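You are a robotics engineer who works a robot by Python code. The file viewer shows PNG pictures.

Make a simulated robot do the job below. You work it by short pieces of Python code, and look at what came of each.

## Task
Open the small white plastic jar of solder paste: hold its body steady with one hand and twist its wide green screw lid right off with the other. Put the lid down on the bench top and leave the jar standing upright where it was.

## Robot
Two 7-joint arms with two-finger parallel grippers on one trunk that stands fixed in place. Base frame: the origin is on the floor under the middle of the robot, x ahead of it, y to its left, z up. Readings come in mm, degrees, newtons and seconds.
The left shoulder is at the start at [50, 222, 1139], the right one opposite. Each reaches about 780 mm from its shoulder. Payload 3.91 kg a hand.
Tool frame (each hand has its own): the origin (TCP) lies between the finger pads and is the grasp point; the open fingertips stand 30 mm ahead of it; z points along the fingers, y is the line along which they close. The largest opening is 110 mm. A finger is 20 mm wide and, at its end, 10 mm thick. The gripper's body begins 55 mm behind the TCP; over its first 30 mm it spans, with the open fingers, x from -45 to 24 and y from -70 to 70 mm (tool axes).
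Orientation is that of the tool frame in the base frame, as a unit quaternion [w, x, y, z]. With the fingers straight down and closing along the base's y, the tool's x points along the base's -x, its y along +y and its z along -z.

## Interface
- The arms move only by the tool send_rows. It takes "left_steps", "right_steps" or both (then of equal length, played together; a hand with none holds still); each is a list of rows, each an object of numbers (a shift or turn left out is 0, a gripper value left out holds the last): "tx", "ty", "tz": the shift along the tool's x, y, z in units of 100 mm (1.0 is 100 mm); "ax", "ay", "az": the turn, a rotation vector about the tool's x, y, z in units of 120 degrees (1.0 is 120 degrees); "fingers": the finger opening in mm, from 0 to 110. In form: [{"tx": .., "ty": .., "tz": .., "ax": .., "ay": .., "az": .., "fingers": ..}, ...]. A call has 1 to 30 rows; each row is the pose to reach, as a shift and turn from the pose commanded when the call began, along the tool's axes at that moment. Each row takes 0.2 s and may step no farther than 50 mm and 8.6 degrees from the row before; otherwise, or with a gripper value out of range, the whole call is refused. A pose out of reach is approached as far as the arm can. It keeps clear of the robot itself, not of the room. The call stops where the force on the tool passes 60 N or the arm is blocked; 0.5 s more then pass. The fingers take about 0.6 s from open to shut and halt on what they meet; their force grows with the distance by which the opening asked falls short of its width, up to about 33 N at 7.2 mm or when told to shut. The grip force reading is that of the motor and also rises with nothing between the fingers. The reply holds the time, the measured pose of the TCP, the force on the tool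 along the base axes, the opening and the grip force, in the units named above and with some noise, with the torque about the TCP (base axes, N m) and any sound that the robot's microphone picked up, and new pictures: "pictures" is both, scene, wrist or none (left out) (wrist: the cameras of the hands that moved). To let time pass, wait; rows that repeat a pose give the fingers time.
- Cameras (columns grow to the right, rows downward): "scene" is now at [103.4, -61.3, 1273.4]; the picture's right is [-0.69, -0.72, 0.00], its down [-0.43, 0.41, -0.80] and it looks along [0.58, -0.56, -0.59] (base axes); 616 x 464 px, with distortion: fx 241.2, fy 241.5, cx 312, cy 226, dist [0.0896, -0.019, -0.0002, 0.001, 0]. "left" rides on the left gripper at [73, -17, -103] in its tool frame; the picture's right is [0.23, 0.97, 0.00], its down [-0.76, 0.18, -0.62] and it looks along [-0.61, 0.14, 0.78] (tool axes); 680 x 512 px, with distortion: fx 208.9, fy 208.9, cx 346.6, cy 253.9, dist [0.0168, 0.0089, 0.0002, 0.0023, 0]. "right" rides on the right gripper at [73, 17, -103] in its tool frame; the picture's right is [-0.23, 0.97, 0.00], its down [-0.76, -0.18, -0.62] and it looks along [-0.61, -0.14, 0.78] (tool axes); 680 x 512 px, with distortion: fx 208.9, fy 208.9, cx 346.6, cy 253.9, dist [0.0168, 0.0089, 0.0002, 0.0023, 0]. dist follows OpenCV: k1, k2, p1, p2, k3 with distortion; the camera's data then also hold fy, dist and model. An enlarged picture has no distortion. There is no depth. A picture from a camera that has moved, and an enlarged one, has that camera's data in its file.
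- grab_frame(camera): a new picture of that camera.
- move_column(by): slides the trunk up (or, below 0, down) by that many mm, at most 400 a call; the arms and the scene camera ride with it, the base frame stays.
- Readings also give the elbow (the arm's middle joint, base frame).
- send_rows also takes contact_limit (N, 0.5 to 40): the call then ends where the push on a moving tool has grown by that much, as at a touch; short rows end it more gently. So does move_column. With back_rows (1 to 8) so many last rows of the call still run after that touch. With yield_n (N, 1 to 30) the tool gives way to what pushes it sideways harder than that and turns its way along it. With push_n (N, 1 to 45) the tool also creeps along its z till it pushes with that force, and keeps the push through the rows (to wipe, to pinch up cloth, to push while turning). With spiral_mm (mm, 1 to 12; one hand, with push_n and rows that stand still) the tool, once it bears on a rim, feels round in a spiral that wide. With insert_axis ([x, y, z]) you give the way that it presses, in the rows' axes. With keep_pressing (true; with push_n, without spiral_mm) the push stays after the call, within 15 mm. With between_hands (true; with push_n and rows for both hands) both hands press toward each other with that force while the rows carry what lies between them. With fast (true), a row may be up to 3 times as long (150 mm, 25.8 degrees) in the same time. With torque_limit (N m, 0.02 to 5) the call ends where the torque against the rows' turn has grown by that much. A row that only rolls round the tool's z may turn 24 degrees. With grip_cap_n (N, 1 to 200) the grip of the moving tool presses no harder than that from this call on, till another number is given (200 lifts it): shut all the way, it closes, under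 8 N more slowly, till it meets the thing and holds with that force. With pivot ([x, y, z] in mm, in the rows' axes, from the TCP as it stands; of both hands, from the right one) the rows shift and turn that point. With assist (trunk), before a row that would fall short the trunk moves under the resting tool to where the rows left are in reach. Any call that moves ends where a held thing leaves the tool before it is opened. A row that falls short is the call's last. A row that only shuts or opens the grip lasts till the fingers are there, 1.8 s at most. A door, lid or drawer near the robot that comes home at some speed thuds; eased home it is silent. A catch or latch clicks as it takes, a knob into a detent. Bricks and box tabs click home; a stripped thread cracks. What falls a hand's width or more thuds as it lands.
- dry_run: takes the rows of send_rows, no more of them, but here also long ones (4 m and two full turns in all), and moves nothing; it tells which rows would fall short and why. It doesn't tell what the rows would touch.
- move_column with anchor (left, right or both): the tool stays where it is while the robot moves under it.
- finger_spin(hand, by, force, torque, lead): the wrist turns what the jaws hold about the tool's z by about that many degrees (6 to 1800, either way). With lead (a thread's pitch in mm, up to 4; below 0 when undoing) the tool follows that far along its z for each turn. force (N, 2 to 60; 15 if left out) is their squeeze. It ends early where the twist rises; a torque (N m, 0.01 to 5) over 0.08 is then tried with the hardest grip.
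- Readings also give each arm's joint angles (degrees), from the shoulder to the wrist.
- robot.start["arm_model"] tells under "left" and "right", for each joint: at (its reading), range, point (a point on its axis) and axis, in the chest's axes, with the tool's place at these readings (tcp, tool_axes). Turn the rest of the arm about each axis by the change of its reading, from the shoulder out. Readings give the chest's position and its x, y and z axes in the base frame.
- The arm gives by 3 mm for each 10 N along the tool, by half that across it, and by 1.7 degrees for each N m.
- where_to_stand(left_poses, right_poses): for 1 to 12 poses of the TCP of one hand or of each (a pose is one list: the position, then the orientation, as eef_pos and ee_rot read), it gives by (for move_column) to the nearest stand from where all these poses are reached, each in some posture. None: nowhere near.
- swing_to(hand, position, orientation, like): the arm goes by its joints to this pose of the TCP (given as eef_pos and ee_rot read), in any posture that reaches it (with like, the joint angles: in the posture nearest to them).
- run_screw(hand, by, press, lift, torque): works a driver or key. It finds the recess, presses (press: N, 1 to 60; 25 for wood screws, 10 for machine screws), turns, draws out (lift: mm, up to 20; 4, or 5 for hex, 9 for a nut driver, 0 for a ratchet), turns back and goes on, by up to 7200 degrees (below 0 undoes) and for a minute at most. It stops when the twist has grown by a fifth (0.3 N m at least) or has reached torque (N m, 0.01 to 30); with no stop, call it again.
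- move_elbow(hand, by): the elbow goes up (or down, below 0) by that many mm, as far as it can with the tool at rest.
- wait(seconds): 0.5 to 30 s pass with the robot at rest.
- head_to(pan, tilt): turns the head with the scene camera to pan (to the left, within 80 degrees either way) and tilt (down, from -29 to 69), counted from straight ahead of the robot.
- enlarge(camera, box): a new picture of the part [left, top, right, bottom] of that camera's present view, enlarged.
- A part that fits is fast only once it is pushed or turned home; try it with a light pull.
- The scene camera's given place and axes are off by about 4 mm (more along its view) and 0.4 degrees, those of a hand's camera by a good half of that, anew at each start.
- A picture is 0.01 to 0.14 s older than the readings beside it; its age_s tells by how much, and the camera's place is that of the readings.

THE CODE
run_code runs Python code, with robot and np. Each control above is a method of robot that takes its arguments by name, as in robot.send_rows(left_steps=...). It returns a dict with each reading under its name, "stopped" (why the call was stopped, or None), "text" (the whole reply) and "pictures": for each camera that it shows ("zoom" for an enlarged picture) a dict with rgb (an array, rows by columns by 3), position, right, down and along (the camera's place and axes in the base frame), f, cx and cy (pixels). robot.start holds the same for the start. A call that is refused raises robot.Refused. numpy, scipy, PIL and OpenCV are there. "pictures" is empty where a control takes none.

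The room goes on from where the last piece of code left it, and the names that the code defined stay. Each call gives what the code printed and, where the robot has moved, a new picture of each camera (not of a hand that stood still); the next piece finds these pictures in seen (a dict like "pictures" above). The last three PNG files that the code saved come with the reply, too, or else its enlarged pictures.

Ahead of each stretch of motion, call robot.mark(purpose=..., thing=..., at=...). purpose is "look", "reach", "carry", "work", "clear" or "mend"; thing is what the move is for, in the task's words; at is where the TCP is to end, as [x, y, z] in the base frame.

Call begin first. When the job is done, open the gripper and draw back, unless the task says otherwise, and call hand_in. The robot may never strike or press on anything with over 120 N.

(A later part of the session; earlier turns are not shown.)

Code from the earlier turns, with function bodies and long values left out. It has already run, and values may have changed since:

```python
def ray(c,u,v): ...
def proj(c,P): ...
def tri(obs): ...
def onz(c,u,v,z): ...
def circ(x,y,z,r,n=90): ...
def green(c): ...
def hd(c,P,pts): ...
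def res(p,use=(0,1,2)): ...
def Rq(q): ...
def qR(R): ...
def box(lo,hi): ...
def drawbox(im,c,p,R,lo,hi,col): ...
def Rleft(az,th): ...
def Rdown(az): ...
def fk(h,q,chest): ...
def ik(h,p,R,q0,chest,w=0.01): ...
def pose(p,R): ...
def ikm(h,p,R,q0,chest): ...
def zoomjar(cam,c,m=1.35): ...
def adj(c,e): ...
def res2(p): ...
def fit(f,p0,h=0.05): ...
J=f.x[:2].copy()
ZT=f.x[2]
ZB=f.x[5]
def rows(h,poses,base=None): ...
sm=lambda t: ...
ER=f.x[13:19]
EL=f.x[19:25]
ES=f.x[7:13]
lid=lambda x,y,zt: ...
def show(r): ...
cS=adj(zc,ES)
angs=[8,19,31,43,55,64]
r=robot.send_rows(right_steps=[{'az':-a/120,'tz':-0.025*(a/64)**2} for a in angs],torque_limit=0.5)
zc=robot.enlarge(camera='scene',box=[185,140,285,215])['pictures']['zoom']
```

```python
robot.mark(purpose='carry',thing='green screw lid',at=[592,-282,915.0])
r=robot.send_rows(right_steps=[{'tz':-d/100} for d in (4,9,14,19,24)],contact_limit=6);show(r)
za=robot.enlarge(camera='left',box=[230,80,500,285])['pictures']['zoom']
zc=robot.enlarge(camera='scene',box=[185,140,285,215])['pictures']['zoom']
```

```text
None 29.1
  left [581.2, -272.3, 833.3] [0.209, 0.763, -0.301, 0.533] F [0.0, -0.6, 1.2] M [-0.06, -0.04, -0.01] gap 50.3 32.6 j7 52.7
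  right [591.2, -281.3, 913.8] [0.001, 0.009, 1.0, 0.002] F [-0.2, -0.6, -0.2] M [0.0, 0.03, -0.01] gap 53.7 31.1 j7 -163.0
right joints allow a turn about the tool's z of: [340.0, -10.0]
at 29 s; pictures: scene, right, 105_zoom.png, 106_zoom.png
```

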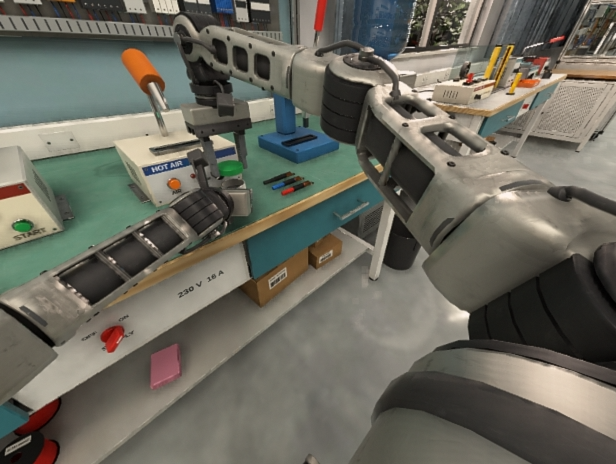

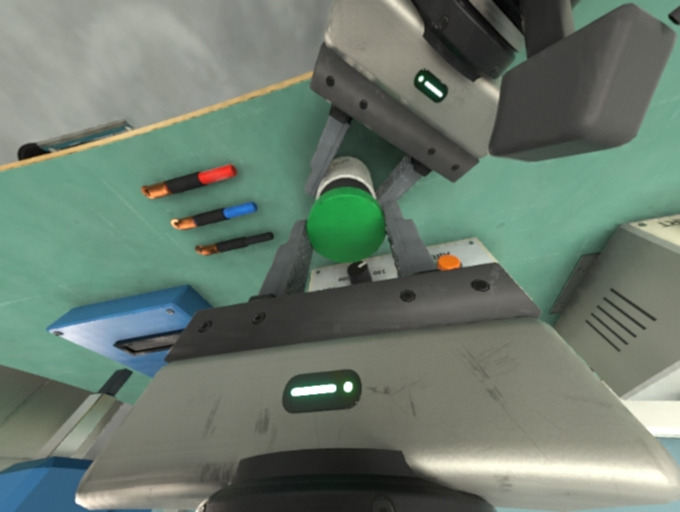

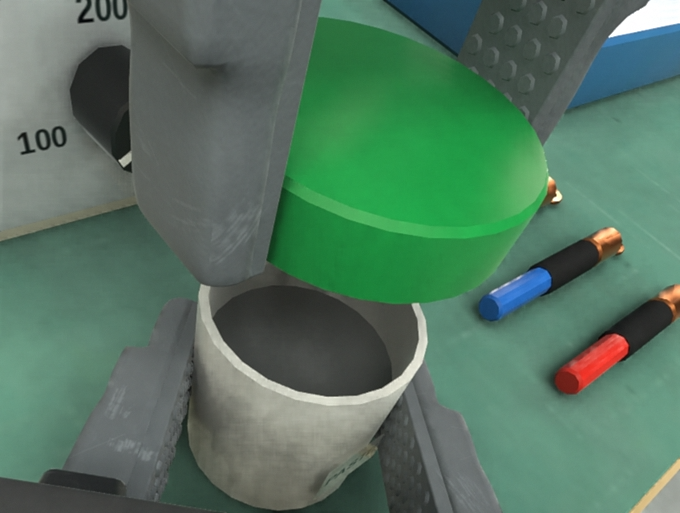

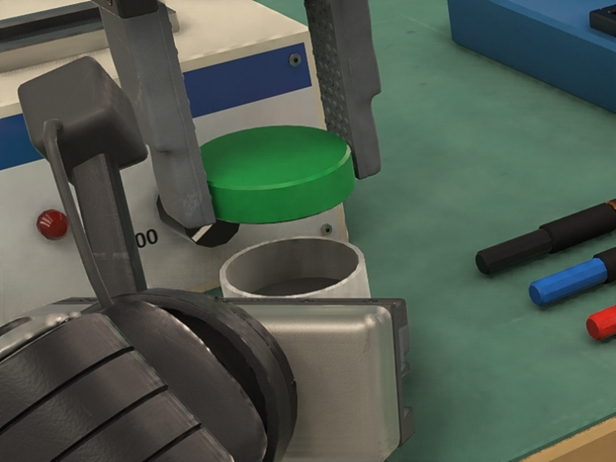

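```python
zb_=robot.enlarge(camera='right',box=[250,140,450,290])['pictures']['zoom']
cR=adj(zb_,ER);g=green(zb_)[::5]
f2=fit(lambda p:hd(cR,lid(*p),g),[*J,ZT+28]);print(f2.x,f2.x-np.array(r['right_eef_pos']))
bL=(np.array(r['left_eef_pos']),Rq(r['left_ee_rot']));bR=(np.array(r['right_eef_pos']),Rq(r['right_ee_rot']))
hz=np.array([np.cos(np.radians(-43)),np.sin(np.radians(-43)),0])
endL=np.array([425.,-50,900]);c1=bL[0]-130*hz+[0,0,25]
put=np.array([590.,-180,838]);RP=Rdown(179)
PL=[(bL[0],bL[1],80)];PR=[(bR[0],bR[1],None)]
N=17
for k in range(1,N+1):
    t=sm(min(1,k/11));PL.append(((1-t)**2*bL[0]+2*t*(1-t)*c1+t*t*endL,bL[1],80))
    u=sm(np.clip((k-5)/8,0,1));w=sm(np.clip((k-10)/7,0,1))
    PR.append((bR[0]+(put-bR[0])*np.array([u,u,w]),bR[1],None))
for a,b in zip(PL,PR):print(a[0].round(),b[0].round())
LS=rows('left',PL,bL);RS=rows('right',PR,bR)
print(robot.dry_run(left_steps=LS,right_steps=RS)['text'])
```

```text
[ 593.15086294 -282.47895539  895.79842182] [  1.95086294  -1.17895539 -18.00157818]
[ 581. -272.  833.] [ 591. -281.  914.]
[ 577. -268.  834.] [ 591. -281.  914.]
[ 565. -257.  838.] [ 591. -281.  914.]
[ 548. -238.  843.] [ 591. -281.  914.]
[ 527. -215.  850.] [ 591. -281.  914.]
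[ 505. -187.  858.] [ 591. -281.  914.]
[ 484. -157.  867.] [ 591. -277.  914.]
[ 465. -126.  876.] [ 591. -265.  914.]
[448. -97. 885.] [ 591. -249.  914.]
[436. -73. 893.] [ 591. -231.  914.]
[428. -56. 898.] [ 590. -212.  914.]
[425. -50. 900.] [ 590. -196.  910.]
[425. -50. 900.] [ 590. -184.  899.]
[425. -50. 900.] [ 590. -180.  884.]
[425. -50. 900.] [ 590. -180.  868.]
[425. -50. 900.] [ 590. -180.  853.]
[425. -50. 900.] [ 590. -180.  842.]
[425. -50. 900.] [ 590. -180.  838.]
every row is in reach
at 29 s; pictures: scene, 108_zoom.png
```

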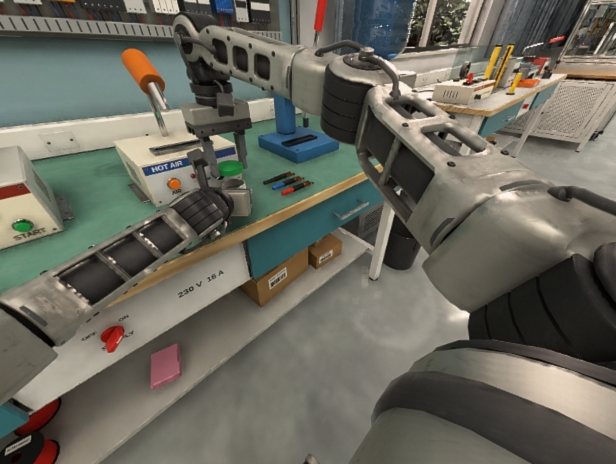

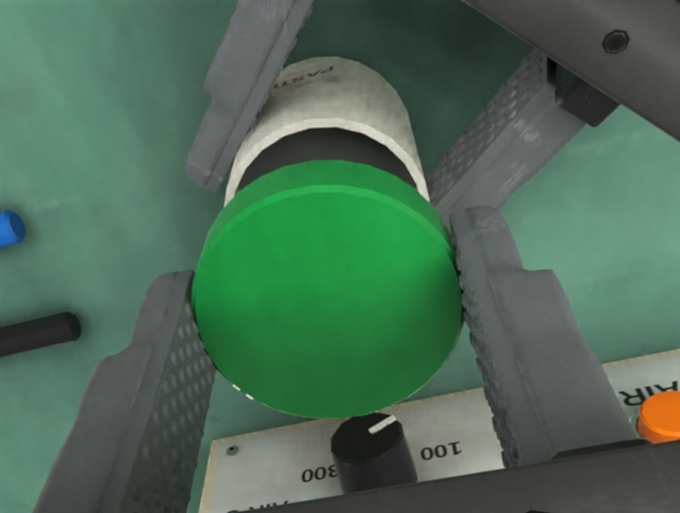

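```python
robot.mark(purpose='clear',thing='jar body',at=[*map(float,endL)])
r=robot.send_rows(left_steps=[{'fingers':80}]+LS[1:12]);show(r)
if r['stopped'] is None and np.linalg.norm(np.array(r['left_eef_pos'])-endL)<15:
    PR=[]
    for k in range(1,11):
        u=sm(np.clip(k/7,0,1));w=sm(np.clip((k-4)/6,0,1))
        PR.append((bR[0]+(put-bR[0])*np.array([u,u,w]),bR[1],None))
    robot.mark(purpose='carry',thing='green screw lid',at=[590,-180,831])
    r=robot.send_rows(right_steps=rows('right',PR,bR));show(r)
    if r['stopped'] is None:
        r=robot.send_rows(right_steps=[{'tz':d/100} for d in (2.5,4.5,6,7.5,9,10.5,12)],contact_limit=2.5);show(r)
zb_=robot.enlarge(camera='right',box=[250,140,450,290])['pictures']['zoom']
za=robot.enlarge(camera='left',box=[270,100,410,205])['pictures']['zoom']
```

```text
None 32.2
  left [425.5, -49.7, 898.0] [0.21, 0.762, -0.301, 0.534] F [0.4, -0.5, 0.3] M [0.01, 0.01, 0.03] gap 79.5 0.0 j7 62.8
  right [591.2, -281.4, 913.9] [0.001, 0.009, 1.0, 0.001] F [-0.1, 0.3, -0.8] M [0.01, -0.01, -0.01] gap 53.7 30.4 j7 -163.1
left joints allow a turn about the tool's z of: [270.0, -160.0]
None 34.7
  left [425.3, -49.7, 898.1] [0.211, 0.761, -0.301, 0.534] F [0.6, 0.8, 0.4] M [-0.01, 0.02, 0.01] gap 79.5 0.0 j7 62.8
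  right [590.9, -181.4, 837.4] [0.001, 0.009, 1.0, 0.001] F [0.2, 0.3, -0.1] M [0.02, -0.01, -0.04] gap 53.7 30.6 j7 -148.6
right joints allow a turn about the tool's z of: [320.0, -20.0]
stopped in row 7 (right hand): the force on the tool changed by as much as was asked; the commanded pose now lies on the row's line, as far along as the tool got 36.7
  left [425.3, -49.7, 898.1] [0.21, 0.762, -0.301, 0.534] F [0.7, -0.2, -0.1] M [-0.01, 0.0, -0.01] gap 79.5 0.1 j7 62.8
  right [589.9, -181.0, 829.5] [0.001, 0.009, 1.0, 0.001] F [0.7, -0.2, 1.7] M [0.0, 0.01, 0.03] gap 53.7 31.3 j7 -148.4
right joints allow a turn about the tool's z of: [320.0, -20.0]
stopped in row 7 (right hand): the force on the tool changed by as much as was asked; the commanded pose now lies on the row's line, as far along as the tool got
at 37 s; pictures: scene, right, left, 114_zoom.png, 115_zoom.png
```

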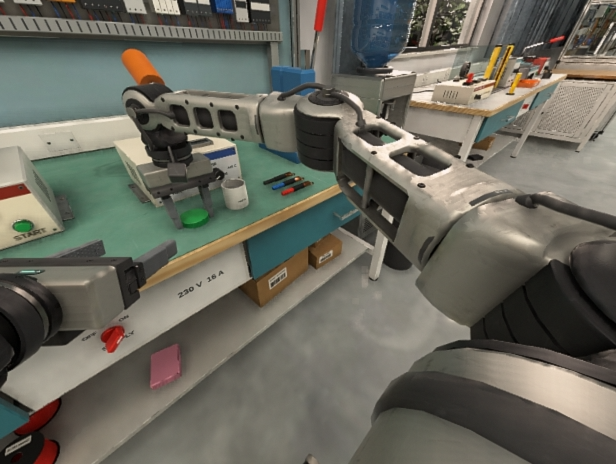

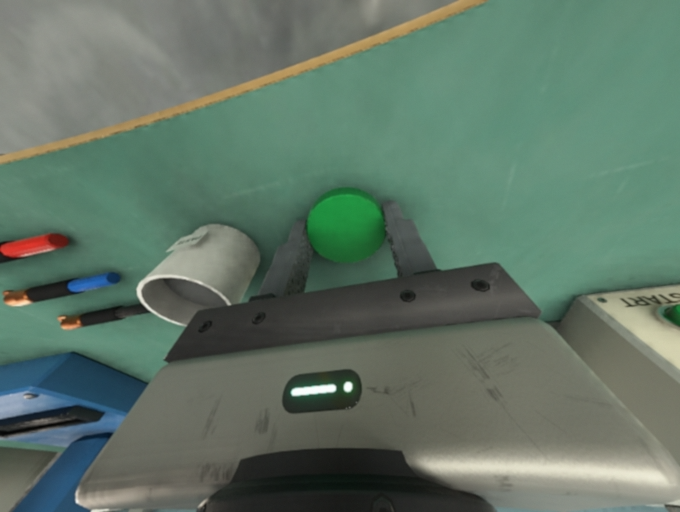

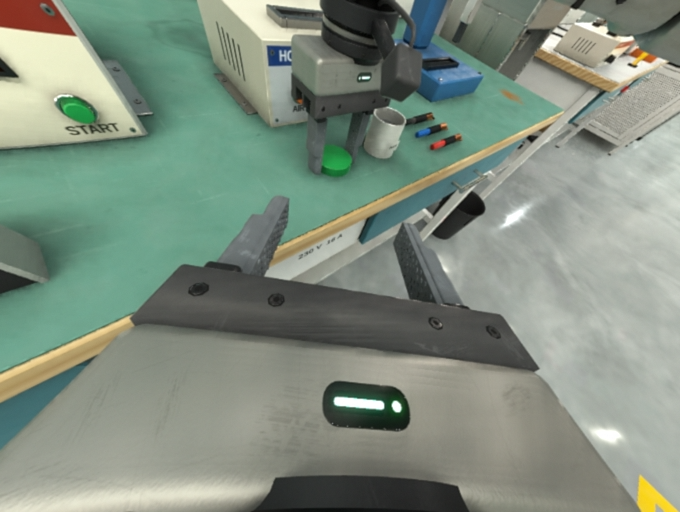

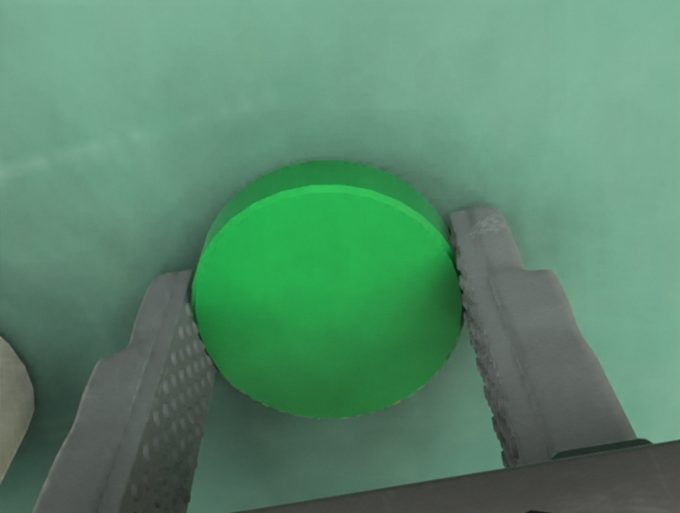

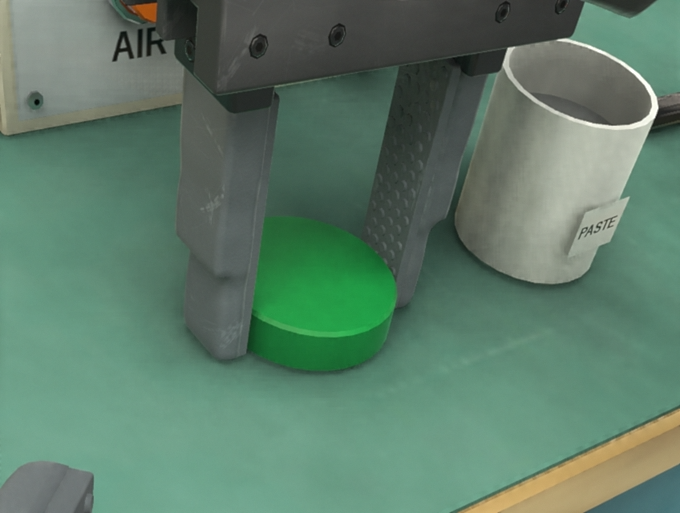

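```python
bR=(np.array(r['right_eef_pos']),Rq(r['right_ee_rot']))
endR=np.array([530.,-215,975]);c1=bR[0]+[0,0,115]
PR=[((1-t)**2*bR[0]+2*t*(1-t)*c1+t*t*endR,bR[1],74) for t in sm(np.linspace(0,1,9)[1:])]
robot.mark(purpose='clear',thing='green screw lid',at=[*map(float,endR)])
r=robot.send_rows(right_steps=[{'fingers':74}]+rows('right',PR,bR));show(r)
zc=robot.enlarge(camera='scene',box=[140,130,310,255])['pictures']['zoom']
za=robot.enlarge(camera='left',box=[280,90,420,195])['pictures']['zoom']
print(proj(adj(za,EL),[[*J,ZB+62]]))
```

```text
None 39.2
  left [425.4, -49.6, 898.1] [0.21, 0.762, -0.301, 0.534] F [0.1, -0.1, -0.3] M [-0.01, 0.02, -0.03] gap 79.5 0.1 j7 62.8
  right [531.3, -215.9, 976.1] [0.0, 0.009, 1.0, 0.002] F [-0.3, 0.7, 0.5] M [0.01, 0.03, 0.02] gap 73.8 0.0 j7 -143.6
right joints allow a turn about the tool's z of: [330.0, -30.0]
[[550.18230536  97.68833112]]
at 39 s; pictures: scene, right, 118_zoom.png, 119_zoom.png
```

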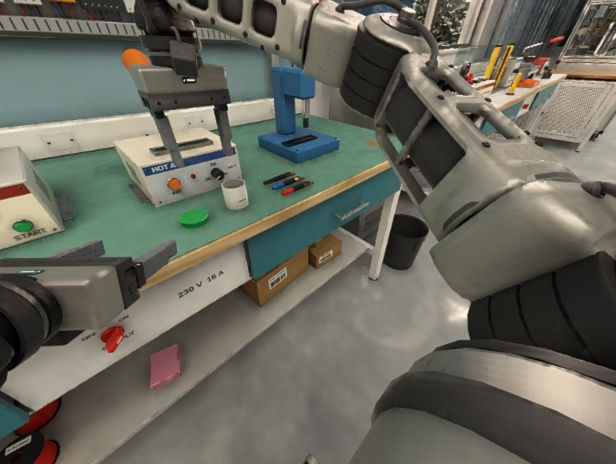

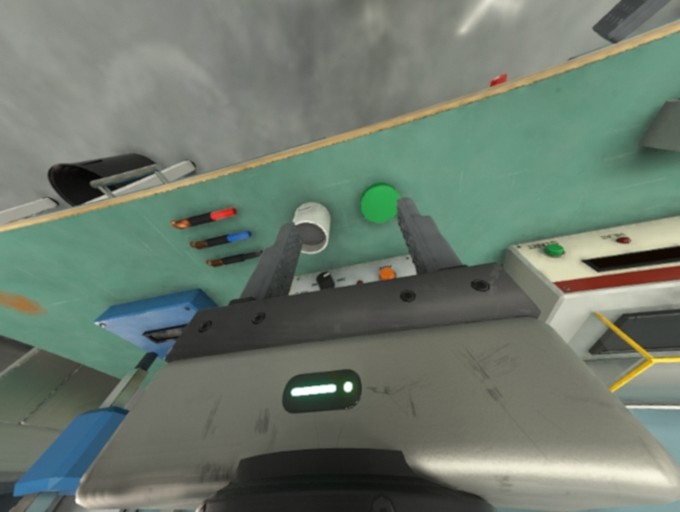

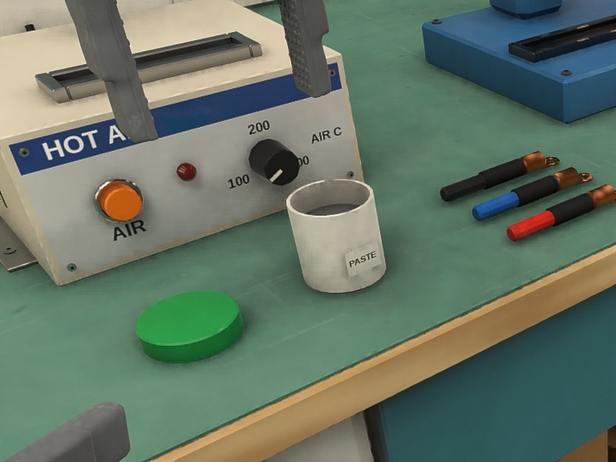

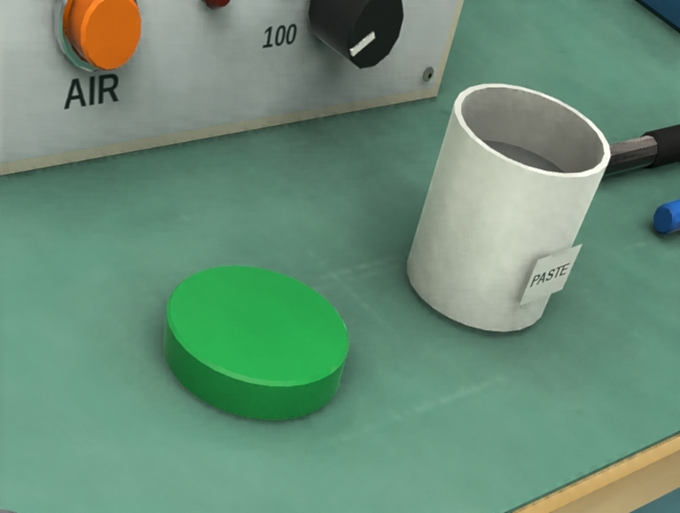

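```python
c=adj(za,EL)
pts=np.array([[407,265],[415,288],[435,308],[465,324],[500,331],[530,326]],float)
print(fit(lambda p:hd(c,circ(*p,ZB-1,25.9),pts),[*J]).x,J)
```

```text
[ 593.8566408  -282.23748412] [ 591.83005258 -282.01959574]
at 39 s; pictures: none, as the robot has not moved
```

Request:
hand_in()

```text
Handed in.
```

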